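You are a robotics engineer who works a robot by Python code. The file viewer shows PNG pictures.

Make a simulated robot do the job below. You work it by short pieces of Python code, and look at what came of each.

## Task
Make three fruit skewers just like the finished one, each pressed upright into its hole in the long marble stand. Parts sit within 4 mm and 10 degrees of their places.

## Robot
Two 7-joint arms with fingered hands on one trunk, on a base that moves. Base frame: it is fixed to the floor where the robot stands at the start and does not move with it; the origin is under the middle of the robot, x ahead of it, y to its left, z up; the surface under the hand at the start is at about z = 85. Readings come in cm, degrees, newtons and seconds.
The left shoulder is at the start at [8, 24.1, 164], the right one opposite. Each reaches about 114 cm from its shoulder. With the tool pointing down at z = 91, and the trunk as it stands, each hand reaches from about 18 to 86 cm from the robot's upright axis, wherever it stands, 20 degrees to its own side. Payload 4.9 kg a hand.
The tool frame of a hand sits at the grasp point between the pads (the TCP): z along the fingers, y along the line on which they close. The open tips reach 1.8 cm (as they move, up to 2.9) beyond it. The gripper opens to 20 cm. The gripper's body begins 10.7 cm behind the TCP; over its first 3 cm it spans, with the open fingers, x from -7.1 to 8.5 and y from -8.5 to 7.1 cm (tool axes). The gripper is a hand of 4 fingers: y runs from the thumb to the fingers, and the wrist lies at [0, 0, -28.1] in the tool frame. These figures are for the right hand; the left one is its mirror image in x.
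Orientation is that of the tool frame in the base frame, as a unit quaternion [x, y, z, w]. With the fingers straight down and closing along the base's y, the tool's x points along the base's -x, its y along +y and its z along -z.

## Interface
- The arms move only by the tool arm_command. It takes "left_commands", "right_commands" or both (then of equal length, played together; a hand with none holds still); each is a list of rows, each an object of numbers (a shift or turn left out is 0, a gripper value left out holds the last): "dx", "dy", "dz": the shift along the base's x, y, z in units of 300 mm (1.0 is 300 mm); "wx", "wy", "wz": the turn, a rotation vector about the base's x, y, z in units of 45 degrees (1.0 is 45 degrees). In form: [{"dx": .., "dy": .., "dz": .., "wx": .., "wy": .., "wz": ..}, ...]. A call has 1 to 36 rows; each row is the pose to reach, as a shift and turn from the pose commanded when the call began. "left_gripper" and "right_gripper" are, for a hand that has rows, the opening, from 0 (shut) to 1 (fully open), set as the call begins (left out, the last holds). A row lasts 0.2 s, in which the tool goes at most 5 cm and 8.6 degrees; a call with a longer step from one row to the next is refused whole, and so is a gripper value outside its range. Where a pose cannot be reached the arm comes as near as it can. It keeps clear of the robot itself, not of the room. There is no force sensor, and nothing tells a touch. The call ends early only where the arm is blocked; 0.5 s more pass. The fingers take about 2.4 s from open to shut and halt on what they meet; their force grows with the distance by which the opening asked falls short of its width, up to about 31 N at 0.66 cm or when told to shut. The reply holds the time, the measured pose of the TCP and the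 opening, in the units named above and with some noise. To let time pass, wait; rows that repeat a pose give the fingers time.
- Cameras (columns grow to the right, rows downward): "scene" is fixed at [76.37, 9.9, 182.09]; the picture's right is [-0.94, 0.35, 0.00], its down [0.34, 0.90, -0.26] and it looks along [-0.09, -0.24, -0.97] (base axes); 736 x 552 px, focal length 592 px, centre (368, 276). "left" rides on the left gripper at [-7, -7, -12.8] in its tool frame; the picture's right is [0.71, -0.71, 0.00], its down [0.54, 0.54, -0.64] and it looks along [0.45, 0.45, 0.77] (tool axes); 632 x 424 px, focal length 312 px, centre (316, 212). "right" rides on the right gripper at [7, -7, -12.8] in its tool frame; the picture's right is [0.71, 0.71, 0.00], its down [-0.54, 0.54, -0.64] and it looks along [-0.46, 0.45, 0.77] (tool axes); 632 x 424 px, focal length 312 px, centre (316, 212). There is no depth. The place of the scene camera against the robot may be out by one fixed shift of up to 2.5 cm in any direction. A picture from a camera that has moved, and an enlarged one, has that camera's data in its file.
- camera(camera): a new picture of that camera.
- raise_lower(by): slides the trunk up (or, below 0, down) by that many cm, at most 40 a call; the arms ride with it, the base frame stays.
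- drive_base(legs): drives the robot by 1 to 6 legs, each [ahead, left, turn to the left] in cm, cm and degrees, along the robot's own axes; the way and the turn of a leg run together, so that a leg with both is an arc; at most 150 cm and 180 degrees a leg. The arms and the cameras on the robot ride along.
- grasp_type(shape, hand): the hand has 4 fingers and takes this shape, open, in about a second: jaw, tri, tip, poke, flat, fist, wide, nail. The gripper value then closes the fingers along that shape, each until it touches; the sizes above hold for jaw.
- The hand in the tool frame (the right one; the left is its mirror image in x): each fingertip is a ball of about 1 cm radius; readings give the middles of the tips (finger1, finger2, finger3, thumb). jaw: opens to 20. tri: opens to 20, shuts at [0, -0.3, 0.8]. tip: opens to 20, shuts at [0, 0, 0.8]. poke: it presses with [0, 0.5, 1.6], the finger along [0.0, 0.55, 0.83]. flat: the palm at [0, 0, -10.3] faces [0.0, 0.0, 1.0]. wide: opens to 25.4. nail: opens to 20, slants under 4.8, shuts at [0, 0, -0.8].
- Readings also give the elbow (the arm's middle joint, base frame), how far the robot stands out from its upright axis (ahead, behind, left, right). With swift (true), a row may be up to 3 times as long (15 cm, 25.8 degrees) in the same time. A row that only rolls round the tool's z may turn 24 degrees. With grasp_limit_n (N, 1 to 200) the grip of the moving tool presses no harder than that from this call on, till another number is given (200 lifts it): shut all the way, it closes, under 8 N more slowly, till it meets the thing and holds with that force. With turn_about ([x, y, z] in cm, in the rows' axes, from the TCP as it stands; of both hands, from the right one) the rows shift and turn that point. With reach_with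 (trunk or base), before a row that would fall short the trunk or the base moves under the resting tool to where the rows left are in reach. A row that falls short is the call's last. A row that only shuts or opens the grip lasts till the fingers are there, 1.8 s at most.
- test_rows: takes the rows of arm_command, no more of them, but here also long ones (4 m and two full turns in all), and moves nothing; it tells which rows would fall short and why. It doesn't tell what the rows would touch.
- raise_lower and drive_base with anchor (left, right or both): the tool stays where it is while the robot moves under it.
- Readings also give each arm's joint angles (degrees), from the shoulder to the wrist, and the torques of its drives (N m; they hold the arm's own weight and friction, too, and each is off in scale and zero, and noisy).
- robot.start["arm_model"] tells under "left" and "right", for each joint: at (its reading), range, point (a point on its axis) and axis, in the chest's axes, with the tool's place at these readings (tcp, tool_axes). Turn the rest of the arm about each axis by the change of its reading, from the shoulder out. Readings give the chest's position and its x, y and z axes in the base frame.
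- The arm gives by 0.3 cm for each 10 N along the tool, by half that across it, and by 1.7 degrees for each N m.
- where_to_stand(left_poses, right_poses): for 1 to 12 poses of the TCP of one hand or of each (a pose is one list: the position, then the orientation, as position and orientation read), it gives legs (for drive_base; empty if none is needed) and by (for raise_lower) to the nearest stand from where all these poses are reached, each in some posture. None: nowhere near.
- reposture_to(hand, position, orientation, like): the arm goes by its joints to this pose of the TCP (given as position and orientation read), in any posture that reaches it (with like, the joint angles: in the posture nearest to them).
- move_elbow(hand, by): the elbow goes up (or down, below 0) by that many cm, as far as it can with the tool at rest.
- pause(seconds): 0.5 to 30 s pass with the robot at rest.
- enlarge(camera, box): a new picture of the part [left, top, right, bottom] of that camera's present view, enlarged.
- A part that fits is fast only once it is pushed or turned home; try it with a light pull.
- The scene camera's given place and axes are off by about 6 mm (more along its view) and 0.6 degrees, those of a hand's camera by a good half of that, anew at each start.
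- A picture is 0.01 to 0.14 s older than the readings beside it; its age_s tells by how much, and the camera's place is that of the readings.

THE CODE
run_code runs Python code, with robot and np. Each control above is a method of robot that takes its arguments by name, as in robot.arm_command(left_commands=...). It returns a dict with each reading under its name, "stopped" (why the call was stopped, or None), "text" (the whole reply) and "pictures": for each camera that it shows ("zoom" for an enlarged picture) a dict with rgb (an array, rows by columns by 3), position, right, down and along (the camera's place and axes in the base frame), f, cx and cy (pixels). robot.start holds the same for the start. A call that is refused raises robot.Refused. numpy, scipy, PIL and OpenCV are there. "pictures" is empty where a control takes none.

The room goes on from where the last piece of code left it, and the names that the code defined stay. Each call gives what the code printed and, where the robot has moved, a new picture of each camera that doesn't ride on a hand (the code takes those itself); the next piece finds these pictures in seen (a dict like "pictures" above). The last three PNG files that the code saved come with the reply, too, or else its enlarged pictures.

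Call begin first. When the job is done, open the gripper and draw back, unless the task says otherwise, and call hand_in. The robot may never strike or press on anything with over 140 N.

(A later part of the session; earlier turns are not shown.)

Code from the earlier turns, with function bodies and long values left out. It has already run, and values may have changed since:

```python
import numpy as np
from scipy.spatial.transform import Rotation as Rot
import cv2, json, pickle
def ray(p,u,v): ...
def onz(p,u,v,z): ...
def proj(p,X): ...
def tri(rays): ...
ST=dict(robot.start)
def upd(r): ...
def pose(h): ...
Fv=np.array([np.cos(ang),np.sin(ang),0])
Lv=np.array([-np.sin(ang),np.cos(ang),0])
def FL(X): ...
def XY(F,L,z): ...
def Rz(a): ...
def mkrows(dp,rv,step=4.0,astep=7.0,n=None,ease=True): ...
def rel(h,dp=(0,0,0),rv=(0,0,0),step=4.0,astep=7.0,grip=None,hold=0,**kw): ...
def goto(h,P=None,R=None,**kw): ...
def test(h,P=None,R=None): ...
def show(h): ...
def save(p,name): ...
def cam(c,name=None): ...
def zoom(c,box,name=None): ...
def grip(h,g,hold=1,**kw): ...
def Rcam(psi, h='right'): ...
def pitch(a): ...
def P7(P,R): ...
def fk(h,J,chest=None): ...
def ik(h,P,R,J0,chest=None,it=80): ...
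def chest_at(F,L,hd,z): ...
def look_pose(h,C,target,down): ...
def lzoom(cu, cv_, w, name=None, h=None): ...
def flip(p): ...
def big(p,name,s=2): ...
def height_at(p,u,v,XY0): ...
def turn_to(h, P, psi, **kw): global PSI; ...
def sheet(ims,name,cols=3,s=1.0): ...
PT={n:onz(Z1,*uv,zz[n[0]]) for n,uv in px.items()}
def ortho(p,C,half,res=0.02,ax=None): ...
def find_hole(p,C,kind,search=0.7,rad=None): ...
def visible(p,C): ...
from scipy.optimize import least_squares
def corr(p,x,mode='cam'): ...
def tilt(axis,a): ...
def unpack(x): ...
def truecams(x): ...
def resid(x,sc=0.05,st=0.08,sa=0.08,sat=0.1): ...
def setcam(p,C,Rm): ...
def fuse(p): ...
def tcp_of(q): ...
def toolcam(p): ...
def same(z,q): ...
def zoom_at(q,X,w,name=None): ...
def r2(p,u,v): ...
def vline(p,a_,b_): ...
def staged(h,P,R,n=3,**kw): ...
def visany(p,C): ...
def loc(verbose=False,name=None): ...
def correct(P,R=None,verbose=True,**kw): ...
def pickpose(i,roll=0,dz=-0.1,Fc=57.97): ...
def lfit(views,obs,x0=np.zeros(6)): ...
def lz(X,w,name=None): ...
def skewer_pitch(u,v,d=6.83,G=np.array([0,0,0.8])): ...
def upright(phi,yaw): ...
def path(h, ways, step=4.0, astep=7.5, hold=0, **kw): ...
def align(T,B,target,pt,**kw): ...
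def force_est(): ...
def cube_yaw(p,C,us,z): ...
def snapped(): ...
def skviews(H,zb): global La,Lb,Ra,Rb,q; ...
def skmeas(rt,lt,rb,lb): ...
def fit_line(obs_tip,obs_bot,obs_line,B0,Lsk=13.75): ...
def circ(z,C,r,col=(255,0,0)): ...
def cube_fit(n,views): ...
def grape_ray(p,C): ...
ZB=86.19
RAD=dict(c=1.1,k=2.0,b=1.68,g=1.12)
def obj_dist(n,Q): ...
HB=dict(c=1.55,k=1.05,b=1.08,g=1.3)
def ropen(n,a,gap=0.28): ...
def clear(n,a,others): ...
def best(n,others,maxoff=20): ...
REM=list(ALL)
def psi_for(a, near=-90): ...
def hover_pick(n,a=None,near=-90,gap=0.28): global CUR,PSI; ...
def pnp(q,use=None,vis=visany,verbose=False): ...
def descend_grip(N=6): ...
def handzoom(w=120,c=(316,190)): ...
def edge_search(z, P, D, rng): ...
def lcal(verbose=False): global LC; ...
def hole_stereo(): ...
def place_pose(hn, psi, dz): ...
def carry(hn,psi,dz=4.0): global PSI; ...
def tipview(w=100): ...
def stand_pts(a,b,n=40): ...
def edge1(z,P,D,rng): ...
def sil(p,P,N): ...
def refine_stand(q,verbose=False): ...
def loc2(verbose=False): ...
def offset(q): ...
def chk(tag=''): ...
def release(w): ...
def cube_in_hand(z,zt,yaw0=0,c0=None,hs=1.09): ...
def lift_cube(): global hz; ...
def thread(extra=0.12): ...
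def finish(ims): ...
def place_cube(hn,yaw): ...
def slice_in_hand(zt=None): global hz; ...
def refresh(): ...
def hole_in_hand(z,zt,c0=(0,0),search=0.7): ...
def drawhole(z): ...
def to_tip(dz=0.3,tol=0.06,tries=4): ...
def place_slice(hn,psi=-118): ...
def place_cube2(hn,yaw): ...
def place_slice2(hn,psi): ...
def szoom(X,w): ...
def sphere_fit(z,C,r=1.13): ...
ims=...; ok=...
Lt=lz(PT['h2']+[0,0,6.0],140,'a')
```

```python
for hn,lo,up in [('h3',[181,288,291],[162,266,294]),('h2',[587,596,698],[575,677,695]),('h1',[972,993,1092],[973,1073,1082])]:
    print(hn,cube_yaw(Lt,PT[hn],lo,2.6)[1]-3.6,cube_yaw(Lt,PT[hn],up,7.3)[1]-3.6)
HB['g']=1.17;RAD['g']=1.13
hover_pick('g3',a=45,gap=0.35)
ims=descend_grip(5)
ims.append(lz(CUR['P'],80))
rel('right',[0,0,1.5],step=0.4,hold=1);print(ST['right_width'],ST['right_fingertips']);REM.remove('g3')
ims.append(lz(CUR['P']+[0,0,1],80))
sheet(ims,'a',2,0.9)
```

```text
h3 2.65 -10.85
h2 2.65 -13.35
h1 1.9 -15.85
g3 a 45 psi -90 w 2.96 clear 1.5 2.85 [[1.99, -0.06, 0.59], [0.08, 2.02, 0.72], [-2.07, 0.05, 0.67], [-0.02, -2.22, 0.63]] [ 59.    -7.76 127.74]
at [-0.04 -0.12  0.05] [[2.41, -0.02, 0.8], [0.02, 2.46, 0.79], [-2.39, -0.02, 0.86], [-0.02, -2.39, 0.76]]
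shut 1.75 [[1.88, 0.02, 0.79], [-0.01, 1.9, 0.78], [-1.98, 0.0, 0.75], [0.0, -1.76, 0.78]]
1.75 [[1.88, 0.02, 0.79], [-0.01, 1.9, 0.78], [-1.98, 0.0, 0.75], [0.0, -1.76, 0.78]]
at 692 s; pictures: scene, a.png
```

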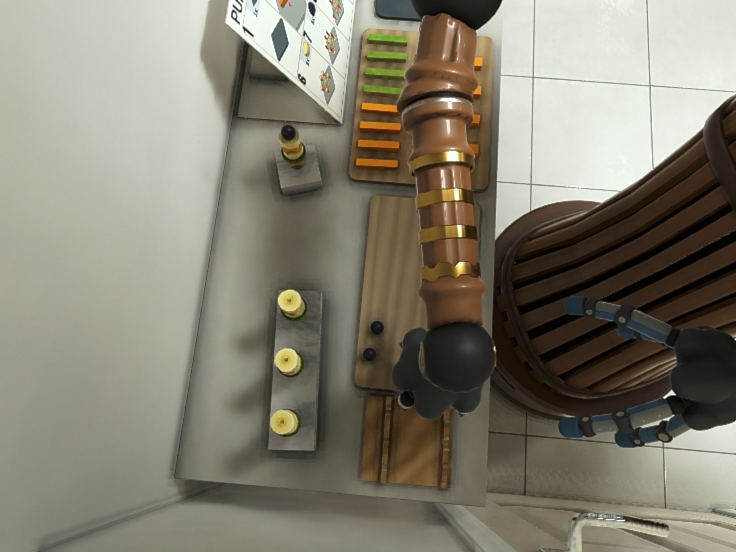

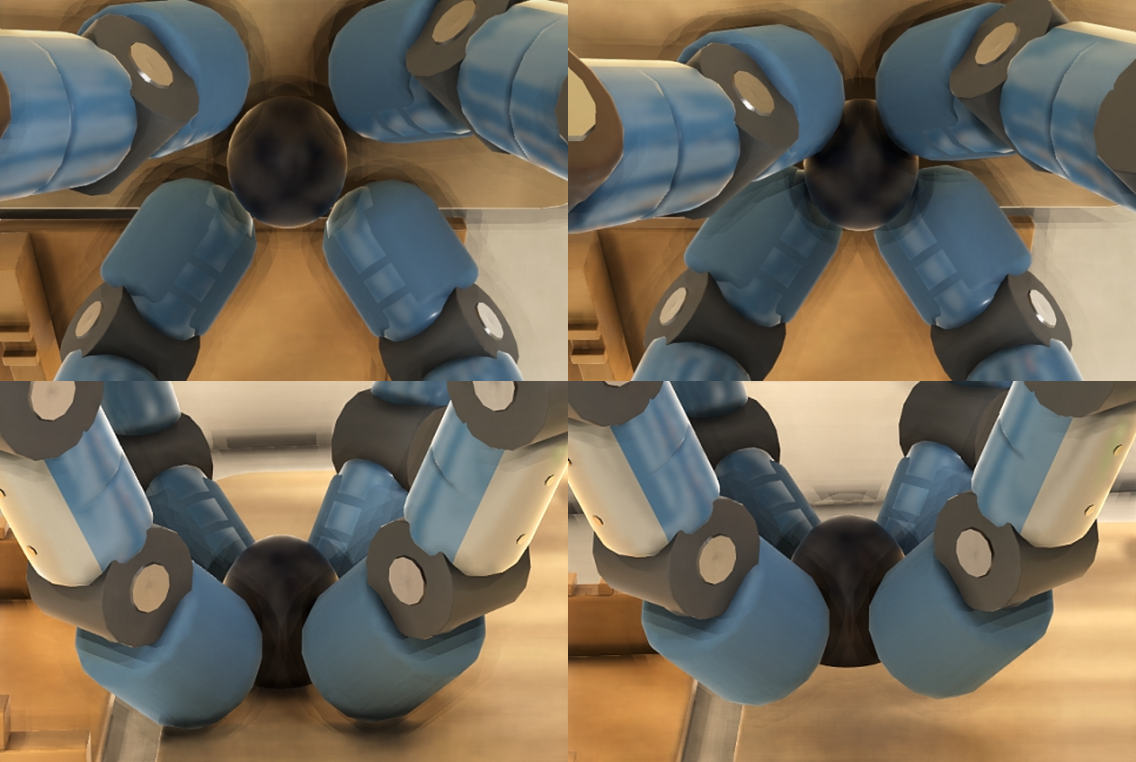

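```python
def under(w=26):
    q=loc();pt,qt=tcp_of(q);z=lz(pt-[0,0,1.2],w*1.6);return q,z
goto('right',XY(56,32,113),Rcam(-90),step=2.5,hold=1)
qa,za=under();ha=handzoom()
goto('right',None,Rcam(0),hold=1)
qb,zb=under();hb=handzoom()
sheet([za,zb,ha,hb],'a',2)
print(ST['right_fingertips'])
```

```text
[[1.88, 0.02, 0.79], [0.01, 1.99, 0.8], [-1.91, 0.2, 0.83], [0.0, -1.72, 0.7]]
at 697 s; pictures: scene, a.png
```

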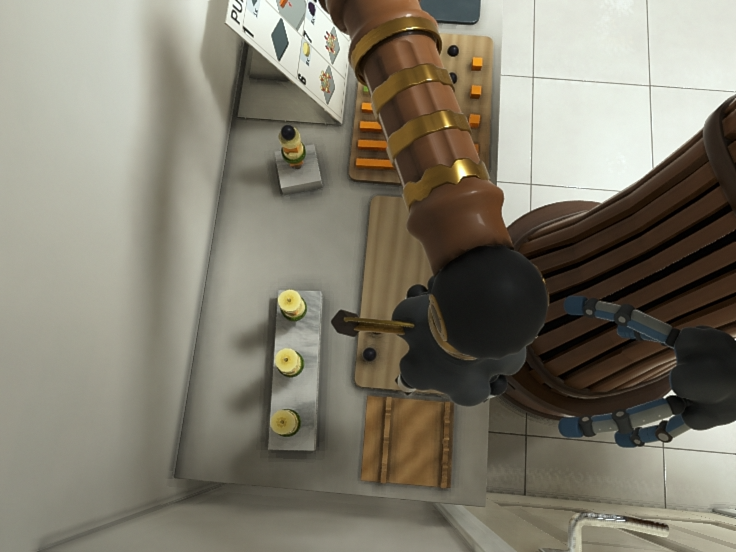

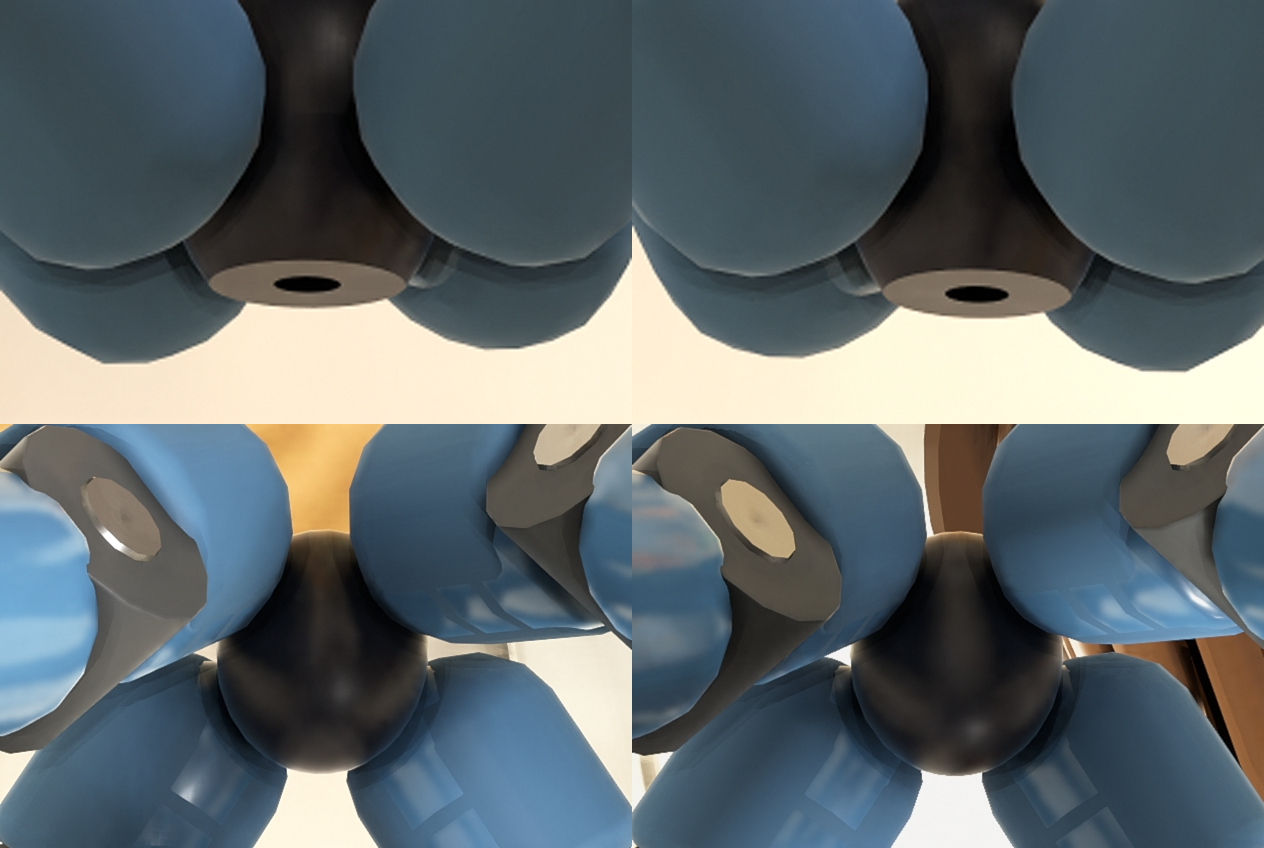

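```python
def grape_in_hand(z=None):
    z=z or handzoom();zb=CUR['zb'];C=np.r_[CUR.get('gxy',[0,0.05]),zb-1.04]
    d=C-z['position'];d/=np.linalg.norm(d);e1=np.cross(d,[0,0,1.]);e1/=np.linalg.norm(e1);e2=np.cross(d,e1)
    th=np.linspace(0,2*np.pi,90,endpoint=False);x=np.array([0,0,1.12,1.26])
    mk=lambda x:C+(x[0]+x[2]*np.cos(th))[:,None]*e1+(x[1]+x[3]*np.sin(th))[:,None]*e2
    D=-np.sin(th)[:,None]*e1+np.cos(th)[:,None]*e2;k=z['f']/np.linalg.norm(C-z['position'])
    uv=proj(z,mk(x));v0=proj(z,C);rel_=(uv-v0)/k
    vis=(rel_[:,1]>0.0)|(np.abs(rel_[:,0])<0.25)
    for rng in(0.2,0.1,0.05):
        f,nn,st=edge_search(z,mk(x),D,rng*k);w=np.clip(st/3,0,1)*vis
        s=least_squares(lambda x:np.r_[((proj(z,mk(x))-f)*nn).sum(1)*w,(x[2]-1.12)/0.01,(x[3]-1.26)/0.01],x,loss='cauchy');x=s.x
    im=z['rgb'].copy()
    for u in proj(z,mk(x))[vis]: cv2.circle(im,tuple(np.round((u-0.5)*16).astype(int)),16,(255,0,0),-1,cv2.LINE_AA,4)
    c=onz(z,*proj(z,C+x[0]*e1+x[1]*e2),zb-1.04);CUR['gxy']=c[:2]
    CUR.update(top=np.r_[c[:2],zb-2.5],bot=np.r_[c[:2],zb],Rin=Rot.identity());return im,x[2:]
CUR['zb']=np.mean([tcp_of(CUR['grip'])[0][2],tcp_of(CUR['pre'])[0][2]])-ZB-0.02
im,rr=grape_in_hand(hb);print(CUR['bot'],rr)
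# the same from the two underside views
rs=[]
for q_,z_,uv in [(qa,za,(307,284)),(qb,zb,(345,294))]:
    pt,qt=tcp_of(q_);o,d=ray(z_,*uv);rs.append((qt.inv().apply(o-pt),qt.inv().apply(d)))
print(tri(rs))
_refresh=refresh
def refresh():
    if CUR['n'][0]=='g': grape_in_hand()
    else: _refresh()
CUR['hn']='h3';CUR['psi']=-118
P,R=place_pose('h3',-118,2.5)
path('right',[(XY(62,36,110),Rcam(-60)),(P-5*Fv+[0,0,1],R),(P,R)],step=3,astep=6,hold=2);PSI=-118
q=to_tip(tries=6)
im,rr=grape_in_hand()
sheet([im,lz(PT['h3']+[0,0,12],50)],'a',2)
```

```text
[-0.06  0.27  2.02] [1.1  1.26]
(array([0.09, 0.23, 1.87]), [0.02626667841852746, 0.02626667841853009])
offset [0.02 0.04 0.28] after 2 top [-0.12  0.26 -0.48]
at 704 s; pictures: scene, a.png
```

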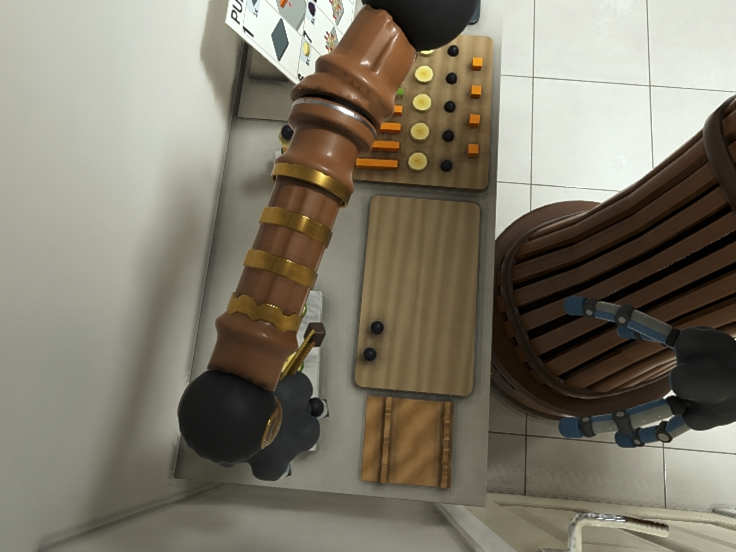

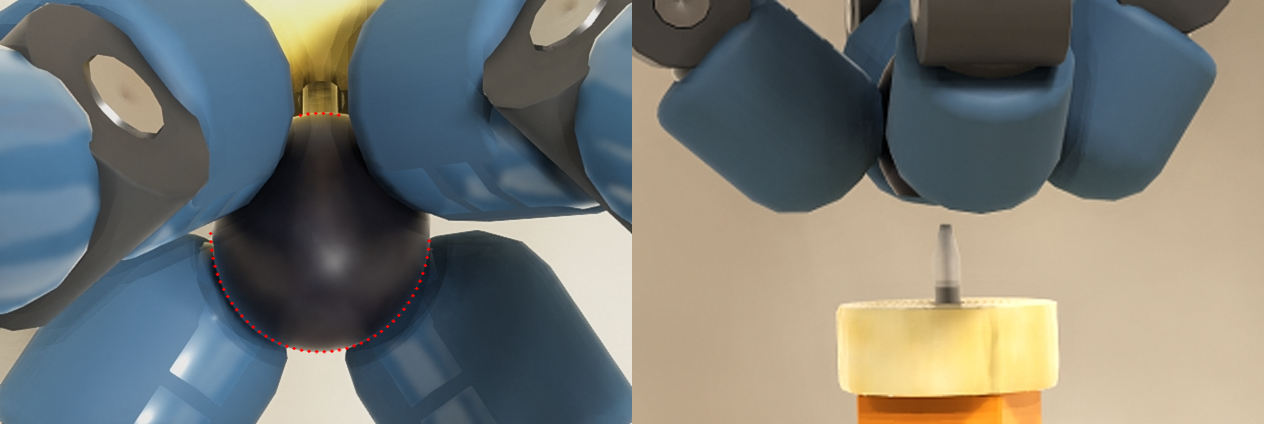

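```python
CUR['zb']=1.90;CUR['psi']=-82;grape_in_hand()
P,R=place_pose('h3',-82,1.2);goto('right',P,R,astep=5,hold=1);PSI=-82
q=to_tip(tries=6)
im,rr=grape_in_hand()
sheet([im,lz(PT['h3']+[0,0,12],36)],'a',2)
```

```text
offset [-0.05 -0.01  0.24] after 2 top [-0.06  0.21 -0.6 ]
at 707 s; pictures: scene, a.png
```

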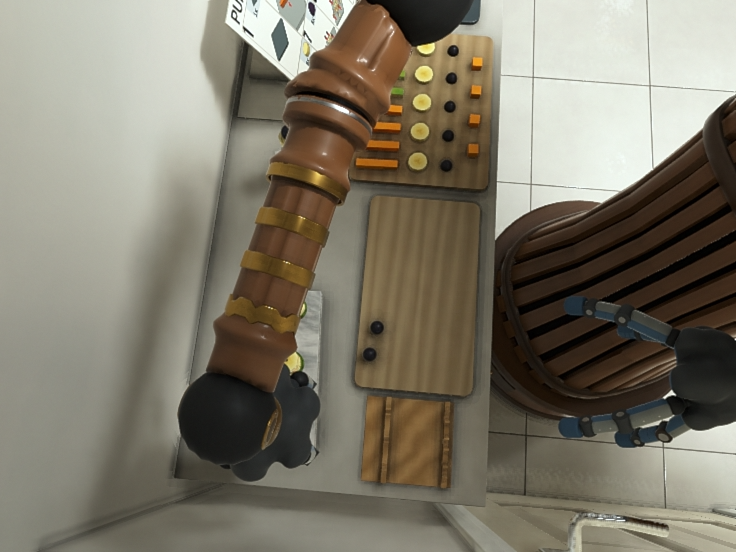

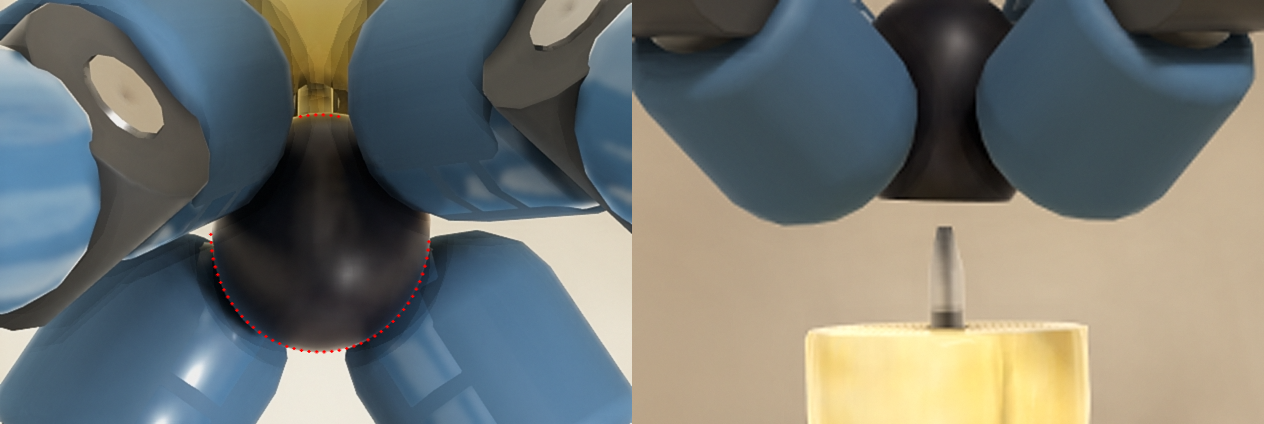

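```python
def gchk(tag=''):
    grape_in_hand();q=loc2();o=offset(q)
    print(tag,'off',FL(o),'tq',ST['right_joint torques'][1:5],'in hand',CUR['gxy'],'tipz',[t[2] for t in ST['right_fingertips']]);return o
o=gchk();ims=[]
for zt_ in [-0.4,-0.9,-1.15,-1.35]:
    rel('right',np.r_[-o[:2]*0.5,zt_-o[2]],step=0.15,hold=2);o=gchk();ims.append(lz(PT['h3']+[0,0,11.7],44))
sheet(ims,'a',2,0.9)
```

```text
off [-0.05 -0.01  0.24] tq [34.1, 17.06, 5.36, 0.02] in hand [-0.06  0.21] tipz [0.79, 0.83, 0.8, 0.7]
 off [-0.06  0.05 -0.33] tq [33.77, 16.88, 6.67, -0.1] in hand [-0.09  0.22] tipz [0.77, 0.81, 0.8, 0.7]
 off [-0.03  0.09 -0.98] tq [34.91, 16.89, 6.48, -0.06] in hand [-0.07  0.22] tipz [0.65, 0.81, 0.8, 0.7]
 off [ 0.08 -0.03 -1.14] tq [34.94, 16.19, 6.68, -0.13] in hand [-0.07  0.22] tipz [0.65, 0.81, 0.8, 0.7]
 off [-0.05 -0.04 -1.21] tq [32.38, 16.15, 4.14, 0.07] in hand [-0.05  0.22] tipz [0.67, 0.85, 0.79, 0.7]
at 712 s; pictures: scene, a.png
```

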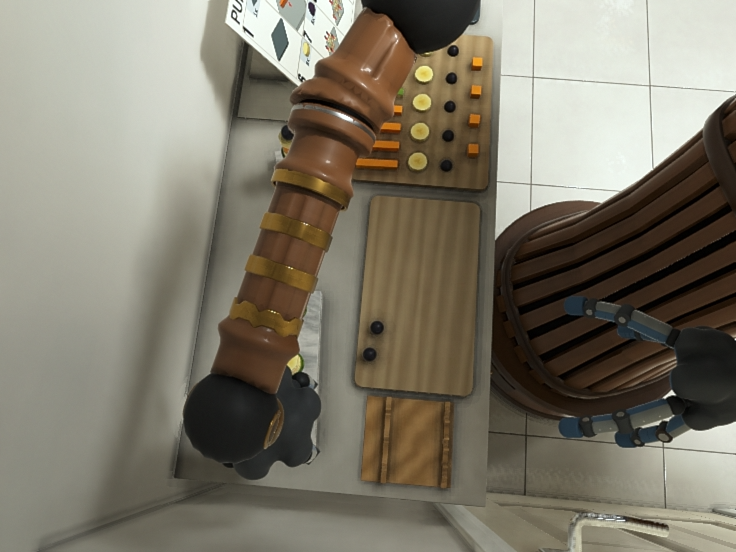

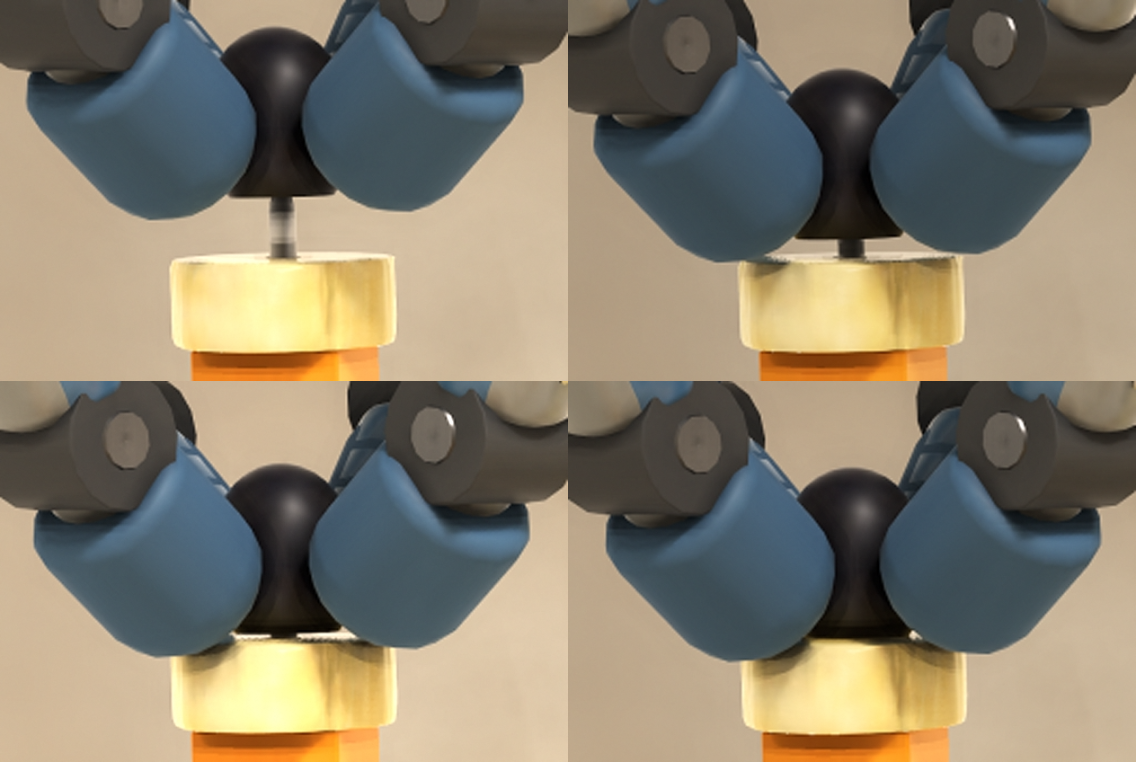

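```python
ims=[]
for d in [-0.25,0.4,0.15,0.15]:
    rel('right',[0,0,d],step=0.15,hold=2);o=gchk();ims.append(lz(PT['h3']+[0,0,11.7],44))
sheet(ims,'a',2,0.8)
```

```text
off [-0.03  0.1  -1.48] tq [32.74, 15.1, 5.44, -0.04] in hand [-0.17  0.35] tipz [0.74, 0.85, 0.79, 0.7]
 off [-0.1   0.15 -1.17] tq [34.3, 17.45, 5.84, 0.1] in hand [-0.24  0.4 ] tipz [0.63, 0.77, 0.8, 0.74]
 off [-0.06  0.27 -0.99] tq [34.68, 16.73, 5.08, -0.28] in hand [-0.32  0.49] tipz [0.68, 0.77, 0.8, 0.74]
 off [-0.05  0.3  -0.92] tq [34.52, 16.25, 4.5, -0.35] in hand [-0.34  0.5 ] tipz [0.72, 0.83, 0.8, 0.74]
at 717 s; pictures: scene, a.png
```

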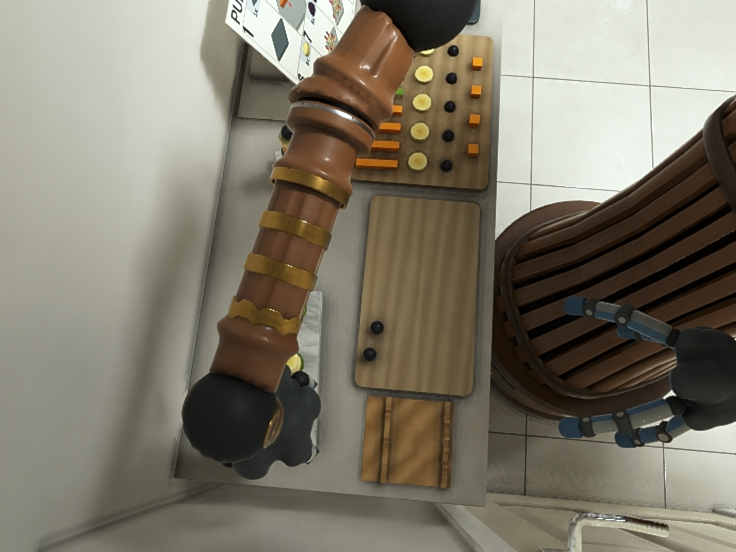

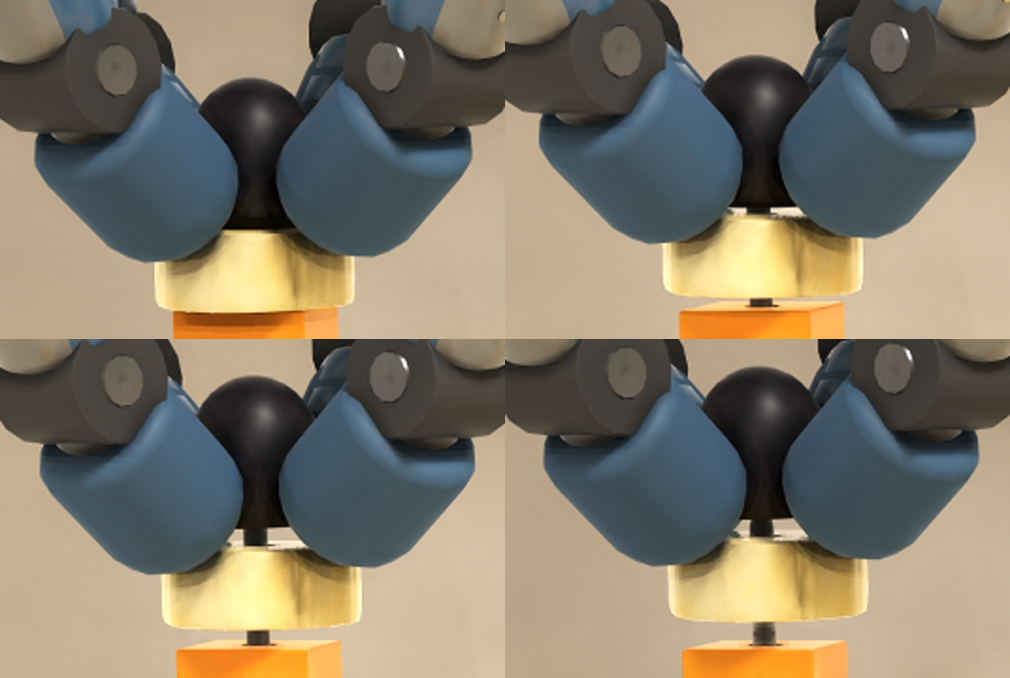

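```python
rel('right',[0,0,-0.42],step=0.15,hold=1)
grip('right',3.4/20,hold=4,grasp_limit_n=5)
ims=[lz(PT['h3']+[0,0,11.7],44)]
rel('right',[0,0,1.0],step=0.4);rel('right',[0,0,4.0],step=1.5)
Lt=lz(PT['h3']+[0,0,10.5],50);ims.append(Lt)
print(proj(Lt,np.array([PT['h3']+[0,0,z] for z in (7.15,9.35,10.67,13.16)])).round(0).tolist())
sheet(ims,'a',2)
```

```text
[[322.0, 435.0], [317.0, 290.0], [314.0, 203.0], [309.0, 37.0]]
at 721 s; pictures: scene, a.png
```

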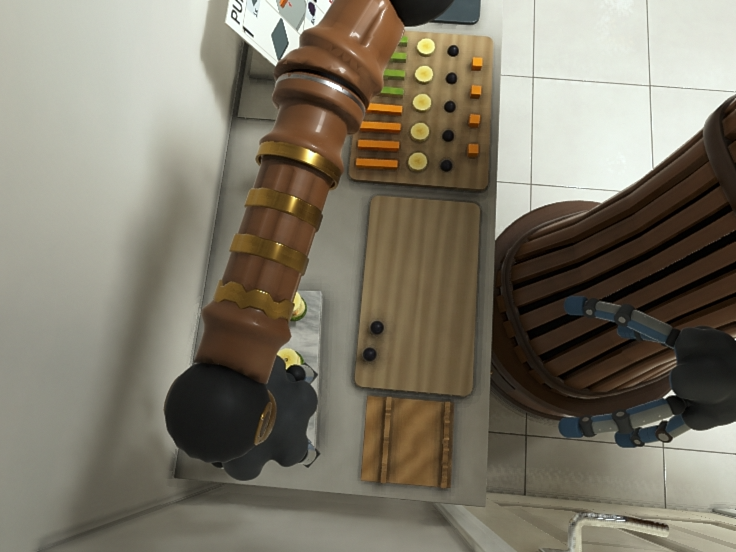

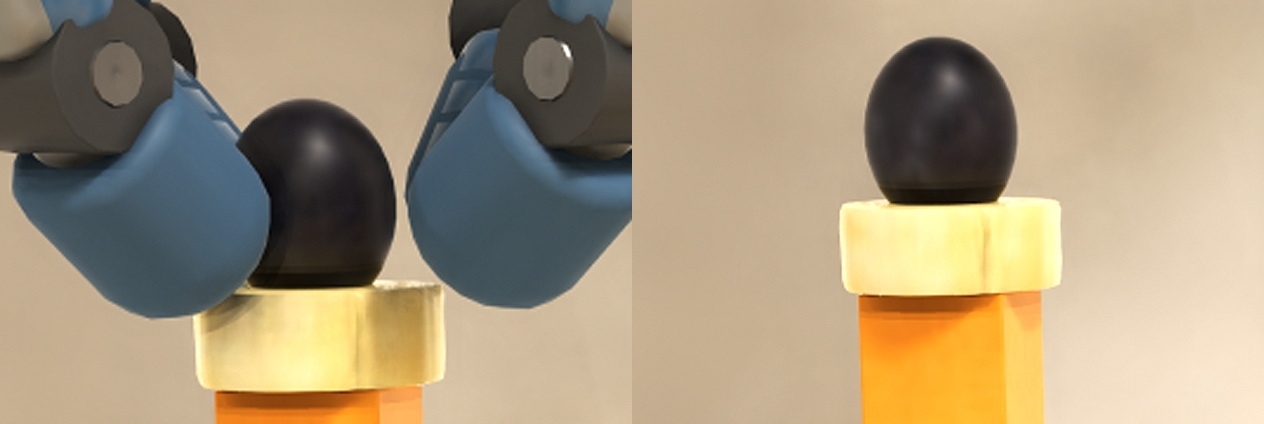

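```python
def goto_precise(P,R,tries=3,tol=0.07):
    for k in range(tries):
        pt,qt=tcp_of(loc2());e=P-pt
        if np.linalg.norm(e)<tol: break
        rel('right',e*(1 if np.linalg.norm(e)>0.4 else 0.7),(R*qt.inv()).as_rotvec() if k==0 else (0,0,0),step=0.6,hold=1)
W=PT['h3'].copy();W[2]=101.35
goto_precise(W+[0,0,2],Rcam(-82),2);goto_precise(W,Rcam(-82))
grip('right',0,hold=6,grasp_limit_n=6);print(ST['right_fingertips'],ST['right_joint torques'][1:5])
ims=[lz(PT['h3']+[0,0,11.7],44)]
for d in [-0.2,-0.25,0.45,0.15,0.15]:
    rel('right',[0,0,d],step=0.15,hold=2);print(FL(tcp_of(loc2())[0]-W),ST['right_joint torques'][1:5]);ims.append(lz(PT['h3']+[0,0,11.7],44))
sheet(ims,'a',3,0.7)
```

```text
[[1.8, -0.05, 0.79], [-0.04, 1.76, 0.66], [-1.68, 0.03, 0.73], [0.02, -1.89, 0.68]] [34.89, 16.7, 6.02, -0.09]
[-0.08  0.04 -0.09] [33.03, 15.15, 4.65, 0.18]
[-0.05  0.08 -0.14] [31.24, 14.61, 3.69, 0.2]
[-0.06  0.01 -0.03] [34.37, 17.43, 5.44, 0.07]
[-0.08  0.01  0.11] [34.22, 17.58, 5.73, 0.12]
[-0.08  0.06  0.34] [33.8, 18.44, 5.64, 0.13]
at 732 s; pictures: scene, a.png
```

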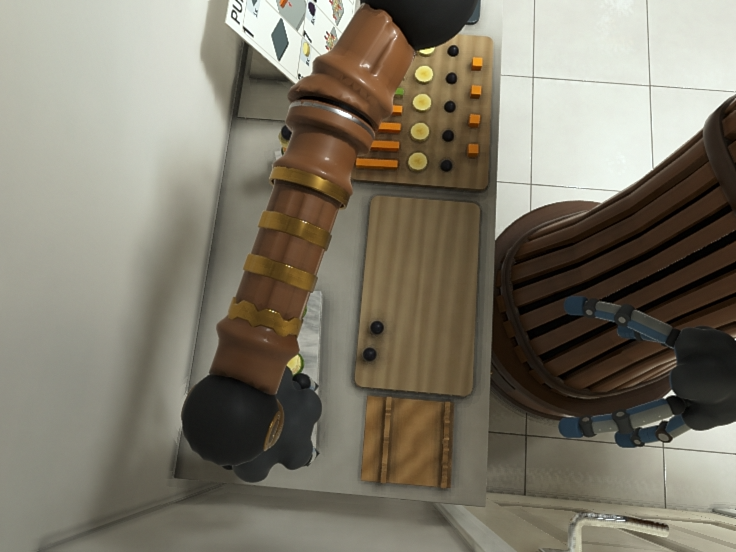

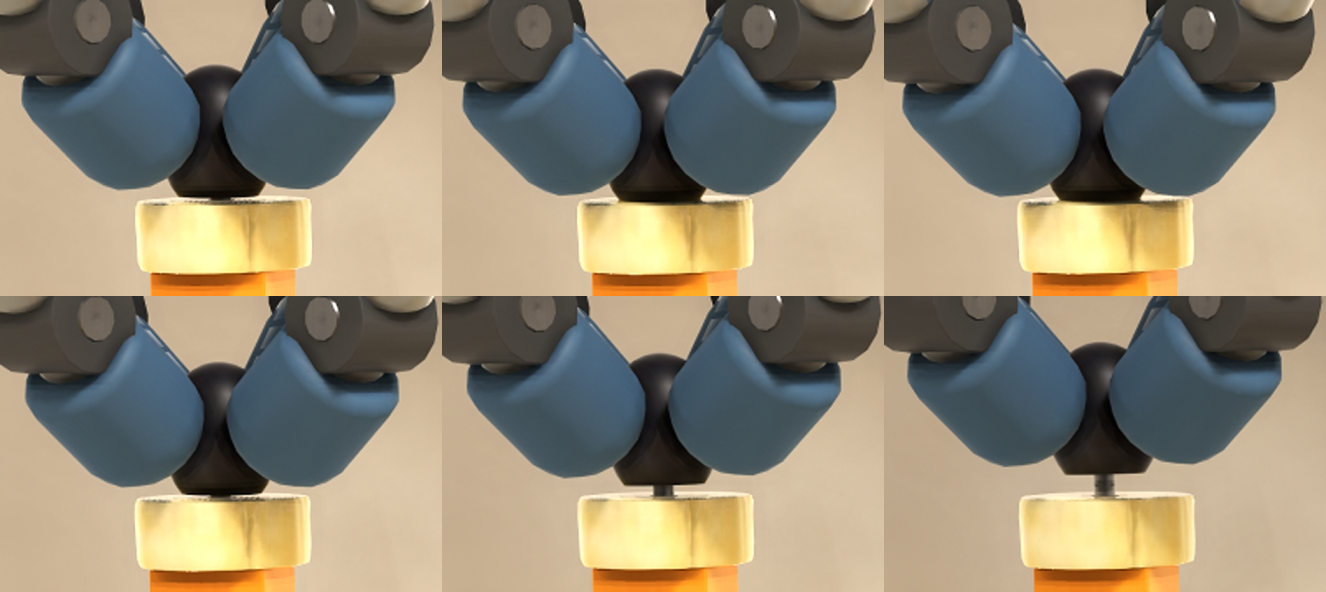

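```python
rel('right',[0,0,-0.45]+0.04*Fv-0.03*Lv,step=0.15,hold=1)
def release_g():
    grip('right',3.4/20,hold=4,grasp_limit_n=5)
    p,_=pose('right');rel('right',[0,0,1.0],step=0.4);rel('right',[0,0,106.0-p[2]],step=1.5)
release_g();ims=[lz(PT['h3']+[0,0,10.5],50)];rel('right',-9*Fv)
HB['g']=1.35
def grape_to_tip(n,hn,psi):
    hover_pick(n,gap=0.35);upd(robot.pause(seconds=0.6))
    i0=descend_grip(5)
    rel('right',[0,0,1.8],step=0.4,hold=1);print(ST['right_width'],ST['right_fingertips']);REM.remove(n)
    CUR['zb']=np.mean([tcp_of(CUR['grip'])[0][2],tcp_of(CUR['pre'])[0][2]])-ZB-0.1
    grape_in_hand();carry(hn,psi,dz=3.0)
    q=to_tip(tries=6)
    im,rr=grape_in_hand();print(CUR['zb'],rr)
    return [i0[1],im,lz(PT[hn]+[0,0,12],36)]
ims+=grape_to_tip('g2','h2',-90)
sheet(ims,'a',2)
```

```text
g2 a 35.0 psi -100.0 w 2.96 clear 1.08 2.91 [[2.55, 0.05, 0.86], [0.06, 2.42, 0.73], [-2.48, -0.03, 0.75], [0.02, -2.54, 0.79]] [ 60.5  -11.08 128.6 ]
at [-0.09  0.11 -0.01] [[2.55, 0.05, 0.86], [0.06, 2.42, 0.73], [-2.48, -0.03, 0.75], [0.02, -2.54, 0.79]]
shut 1.64 [[1.97, -0.02, 0.8], [0.01, 1.91, 0.76], [-1.91, -0.06, 0.85], [0.01, -1.77, 0.91]]
1.77 [[1.97, -0.02, 0.8], [0.01, 1.91, 0.76], [-1.91, -0.06, 0.85], [-0.02, -1.79, 0.77]]
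offset [0.05 0.   0.25] after 5 top [-0.08  0.16 -0.46]
2.0443547375331916 [1.14 1.23]
at 754 s; pictures: scene, a.png
```

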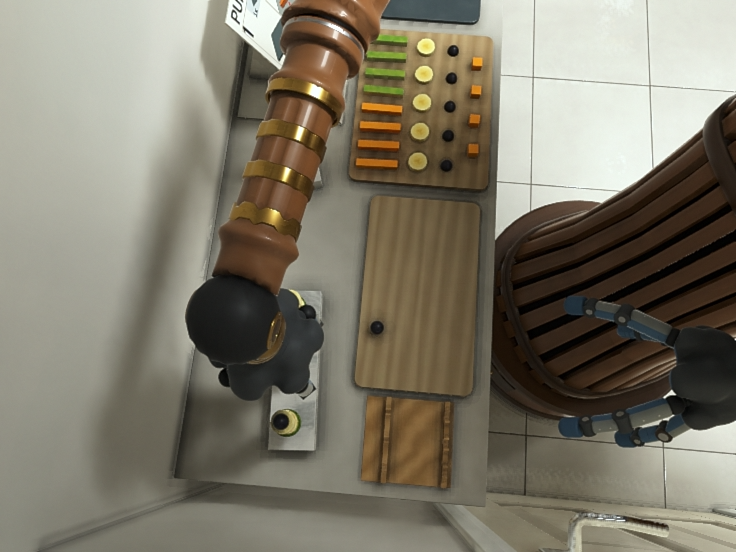

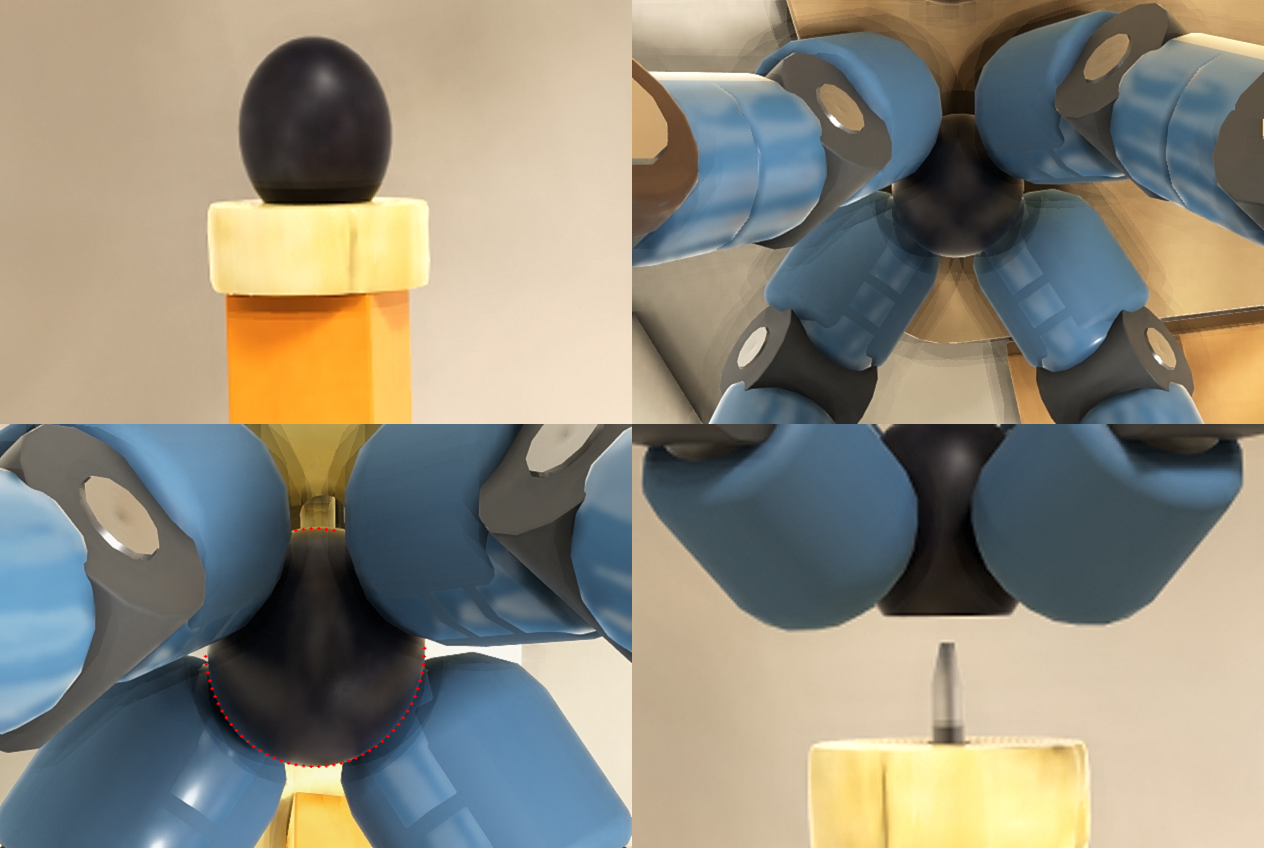

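```python
def seat_grape():
    o=gchk();g0=CUR['gxy'].copy();hn=CUR['hn']
    rel('right',np.r_[-o[:2]*0.5,-0.45-o[2]],step=0.15,hold=1);o=gchk('in')
    if np.linalg.norm(CUR['gxy']-g0)>0.14: print('NOT ON?');return [lz(PT[hn]+[0,0,11.7],44)],False
    rel('right',np.r_[-o[:2]*0.5,-1.2-o[2]],step=0.15,hold=2);o=gchk('seat')
    ims=[lz(PT[hn]+[0,0,11.7],44)]
    release_g();ims.append(lz(PT[hn]+[0,0,10.5],50));rel('right',-9*Fv)
    return ims,True
ims,ok=seat_grape()
if ok: ims+=grape_to_tip('g1','h1',-98)[1:]
sheet(ims,'a',2)
```

```text
off [0.05 0.   0.25] tq [31.94, 19.16, 7.16, 0.17] in hand [-0.08  0.16] tipz [0.79, 0.76, 0.85, 0.77]
in off [-0.    0.12 -0.51] tq [31.26, 19.64, 6.47, -0.16] in hand [-0.07  0.15] tipz [0.79, 0.76, 0.85, 0.77]
seat off [ 0.04 -0.03 -1.12] tq [31.03, 18.68, 7.36, -0.05] in hand [-0.05  0.15] tipz [0.79, 0.76, 0.85, 0.77]
g1 a -45.0 psi -90.0 w 2.96 clear 1.5 2.85 [[2.51, -0.02, 0.78], [-0.07, 2.47, 0.77], [-2.37, 0.03, 0.85], [-0.11, -2.26, 0.85]] [ 60.79 -15.48 128.66]
at [ 0.07 -0.   -0.14] [[2.51, -0.02, 0.78], [-0.07, 2.47, 0.77], [-2.37, 0.03, 0.85], [-0.11, -2.26, 0.85]]
shut 1.67 [[1.92, 0.01, 0.82], [0.0, 1.88, 0.85], [-1.84, 0.05, 0.8], [0.04, -1.71, 0.8]]
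1.72 [[1.92, 0.01, 0.82], [0.0, 1.88, 0.85], [-1.84, 0.05, 0.8], [0.04, -1.71, 0.8]]
offset [-0.03 -0.03  0.39] after 1 top [-0.03  0.19 -0.58]
1.9185822905490908 [1.13 1.22]
at 774 s; pictures: scene, a.png
```

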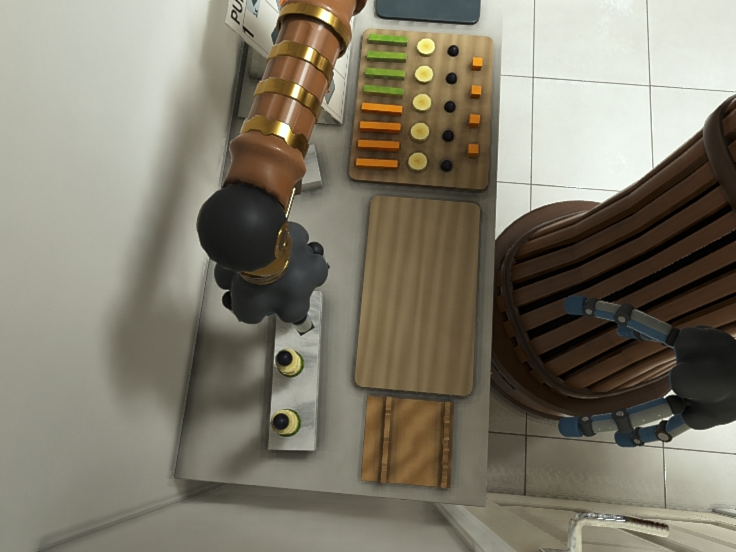

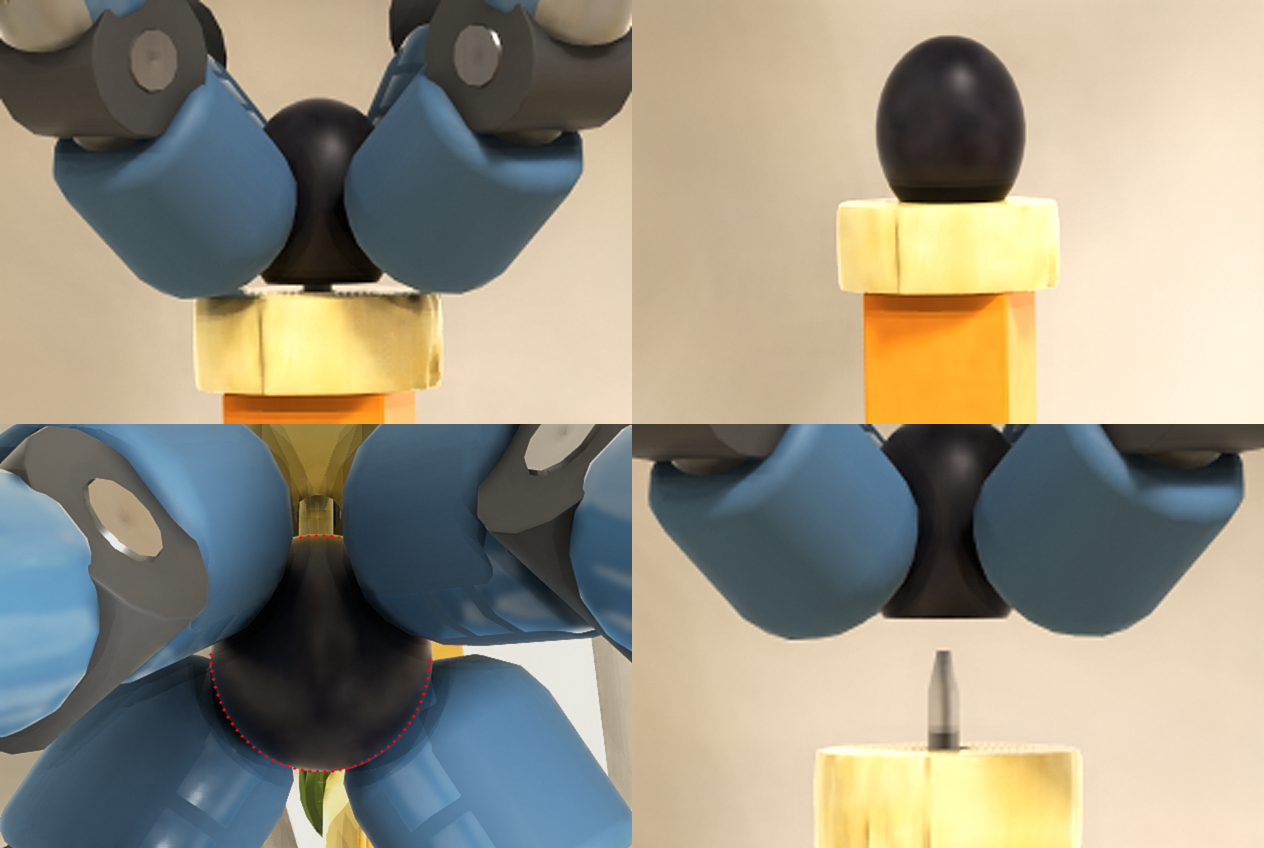

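```python
ims,ok=seat_grape()
if ok:
    goto('right',XY(60,22,112),Rcam(-180),hold=1);PSI=-180
    grip('right',1.0,hold=3,grasp_limit_n=200)
    upd(robot.pause(seconds=3))
    Lt=lz(PT['h2']+[0,0,6.5],140,'a')
    for hn in ['h3','h2','h1']: print(hn,(proj(Lt,np.array([PT[hn]+[0,0,z] for z in (0,2.5,4.7,5.8,7.15,9.35,10.67,13.16)]))*2).round(0).tolist())
    big(flip(cam('left')),'b')
    q=loc();zoom_at(q,PT['h2']+[0,0,6],330,'c')
else: sheet(ims,'a',2)
```

```text
off [-0.03 -0.03  0.39] tq [27.96, 20.41, 8.85, -0.08] in hand [-0.03  0.19] tipz [0.81, 0.85, 0.8, 0.8]
in off [-0.03  0.05 -0.54] tq [28.42, 20.42, 9.12, -0.04] in hand [-0.02  0.18] tipz [0.81, 0.85, 0.8, 0.8]
seat off [-0.    0.05 -1.18] tq [27.62, 19.6, 7.8, 0.02] in hand [-0.01  0.17] tipz [0.81, 0.85, 0.81, 0.8]
h3 [[241.0, 739.0], [237.0, 623.0], [234.0, 520.0], [232.0, 469.0], [230.0, 405.0], [227.0, 300.0], [225.0, 237.0], [221.0, 117.0]]
h2 [[641.0, 725.0], [639.0, 611.0], [637.0, 510.0], [637.0, 459.0], [635.0, 396.0], [634.0, 293.0], [633.0, 231.0], [631.0, 113.0]]
h1 [[1029.0, 712.0], [1029.0, 599.0], [1029.0, 500.0], [1029.0, 449.0], [1029.0, 388.0], [1028.0, 286.0], [1028.0, 225.0], [1028.0, 109.0]]
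at 792 s; pictures: scene, a.png, b.png, c.png
```

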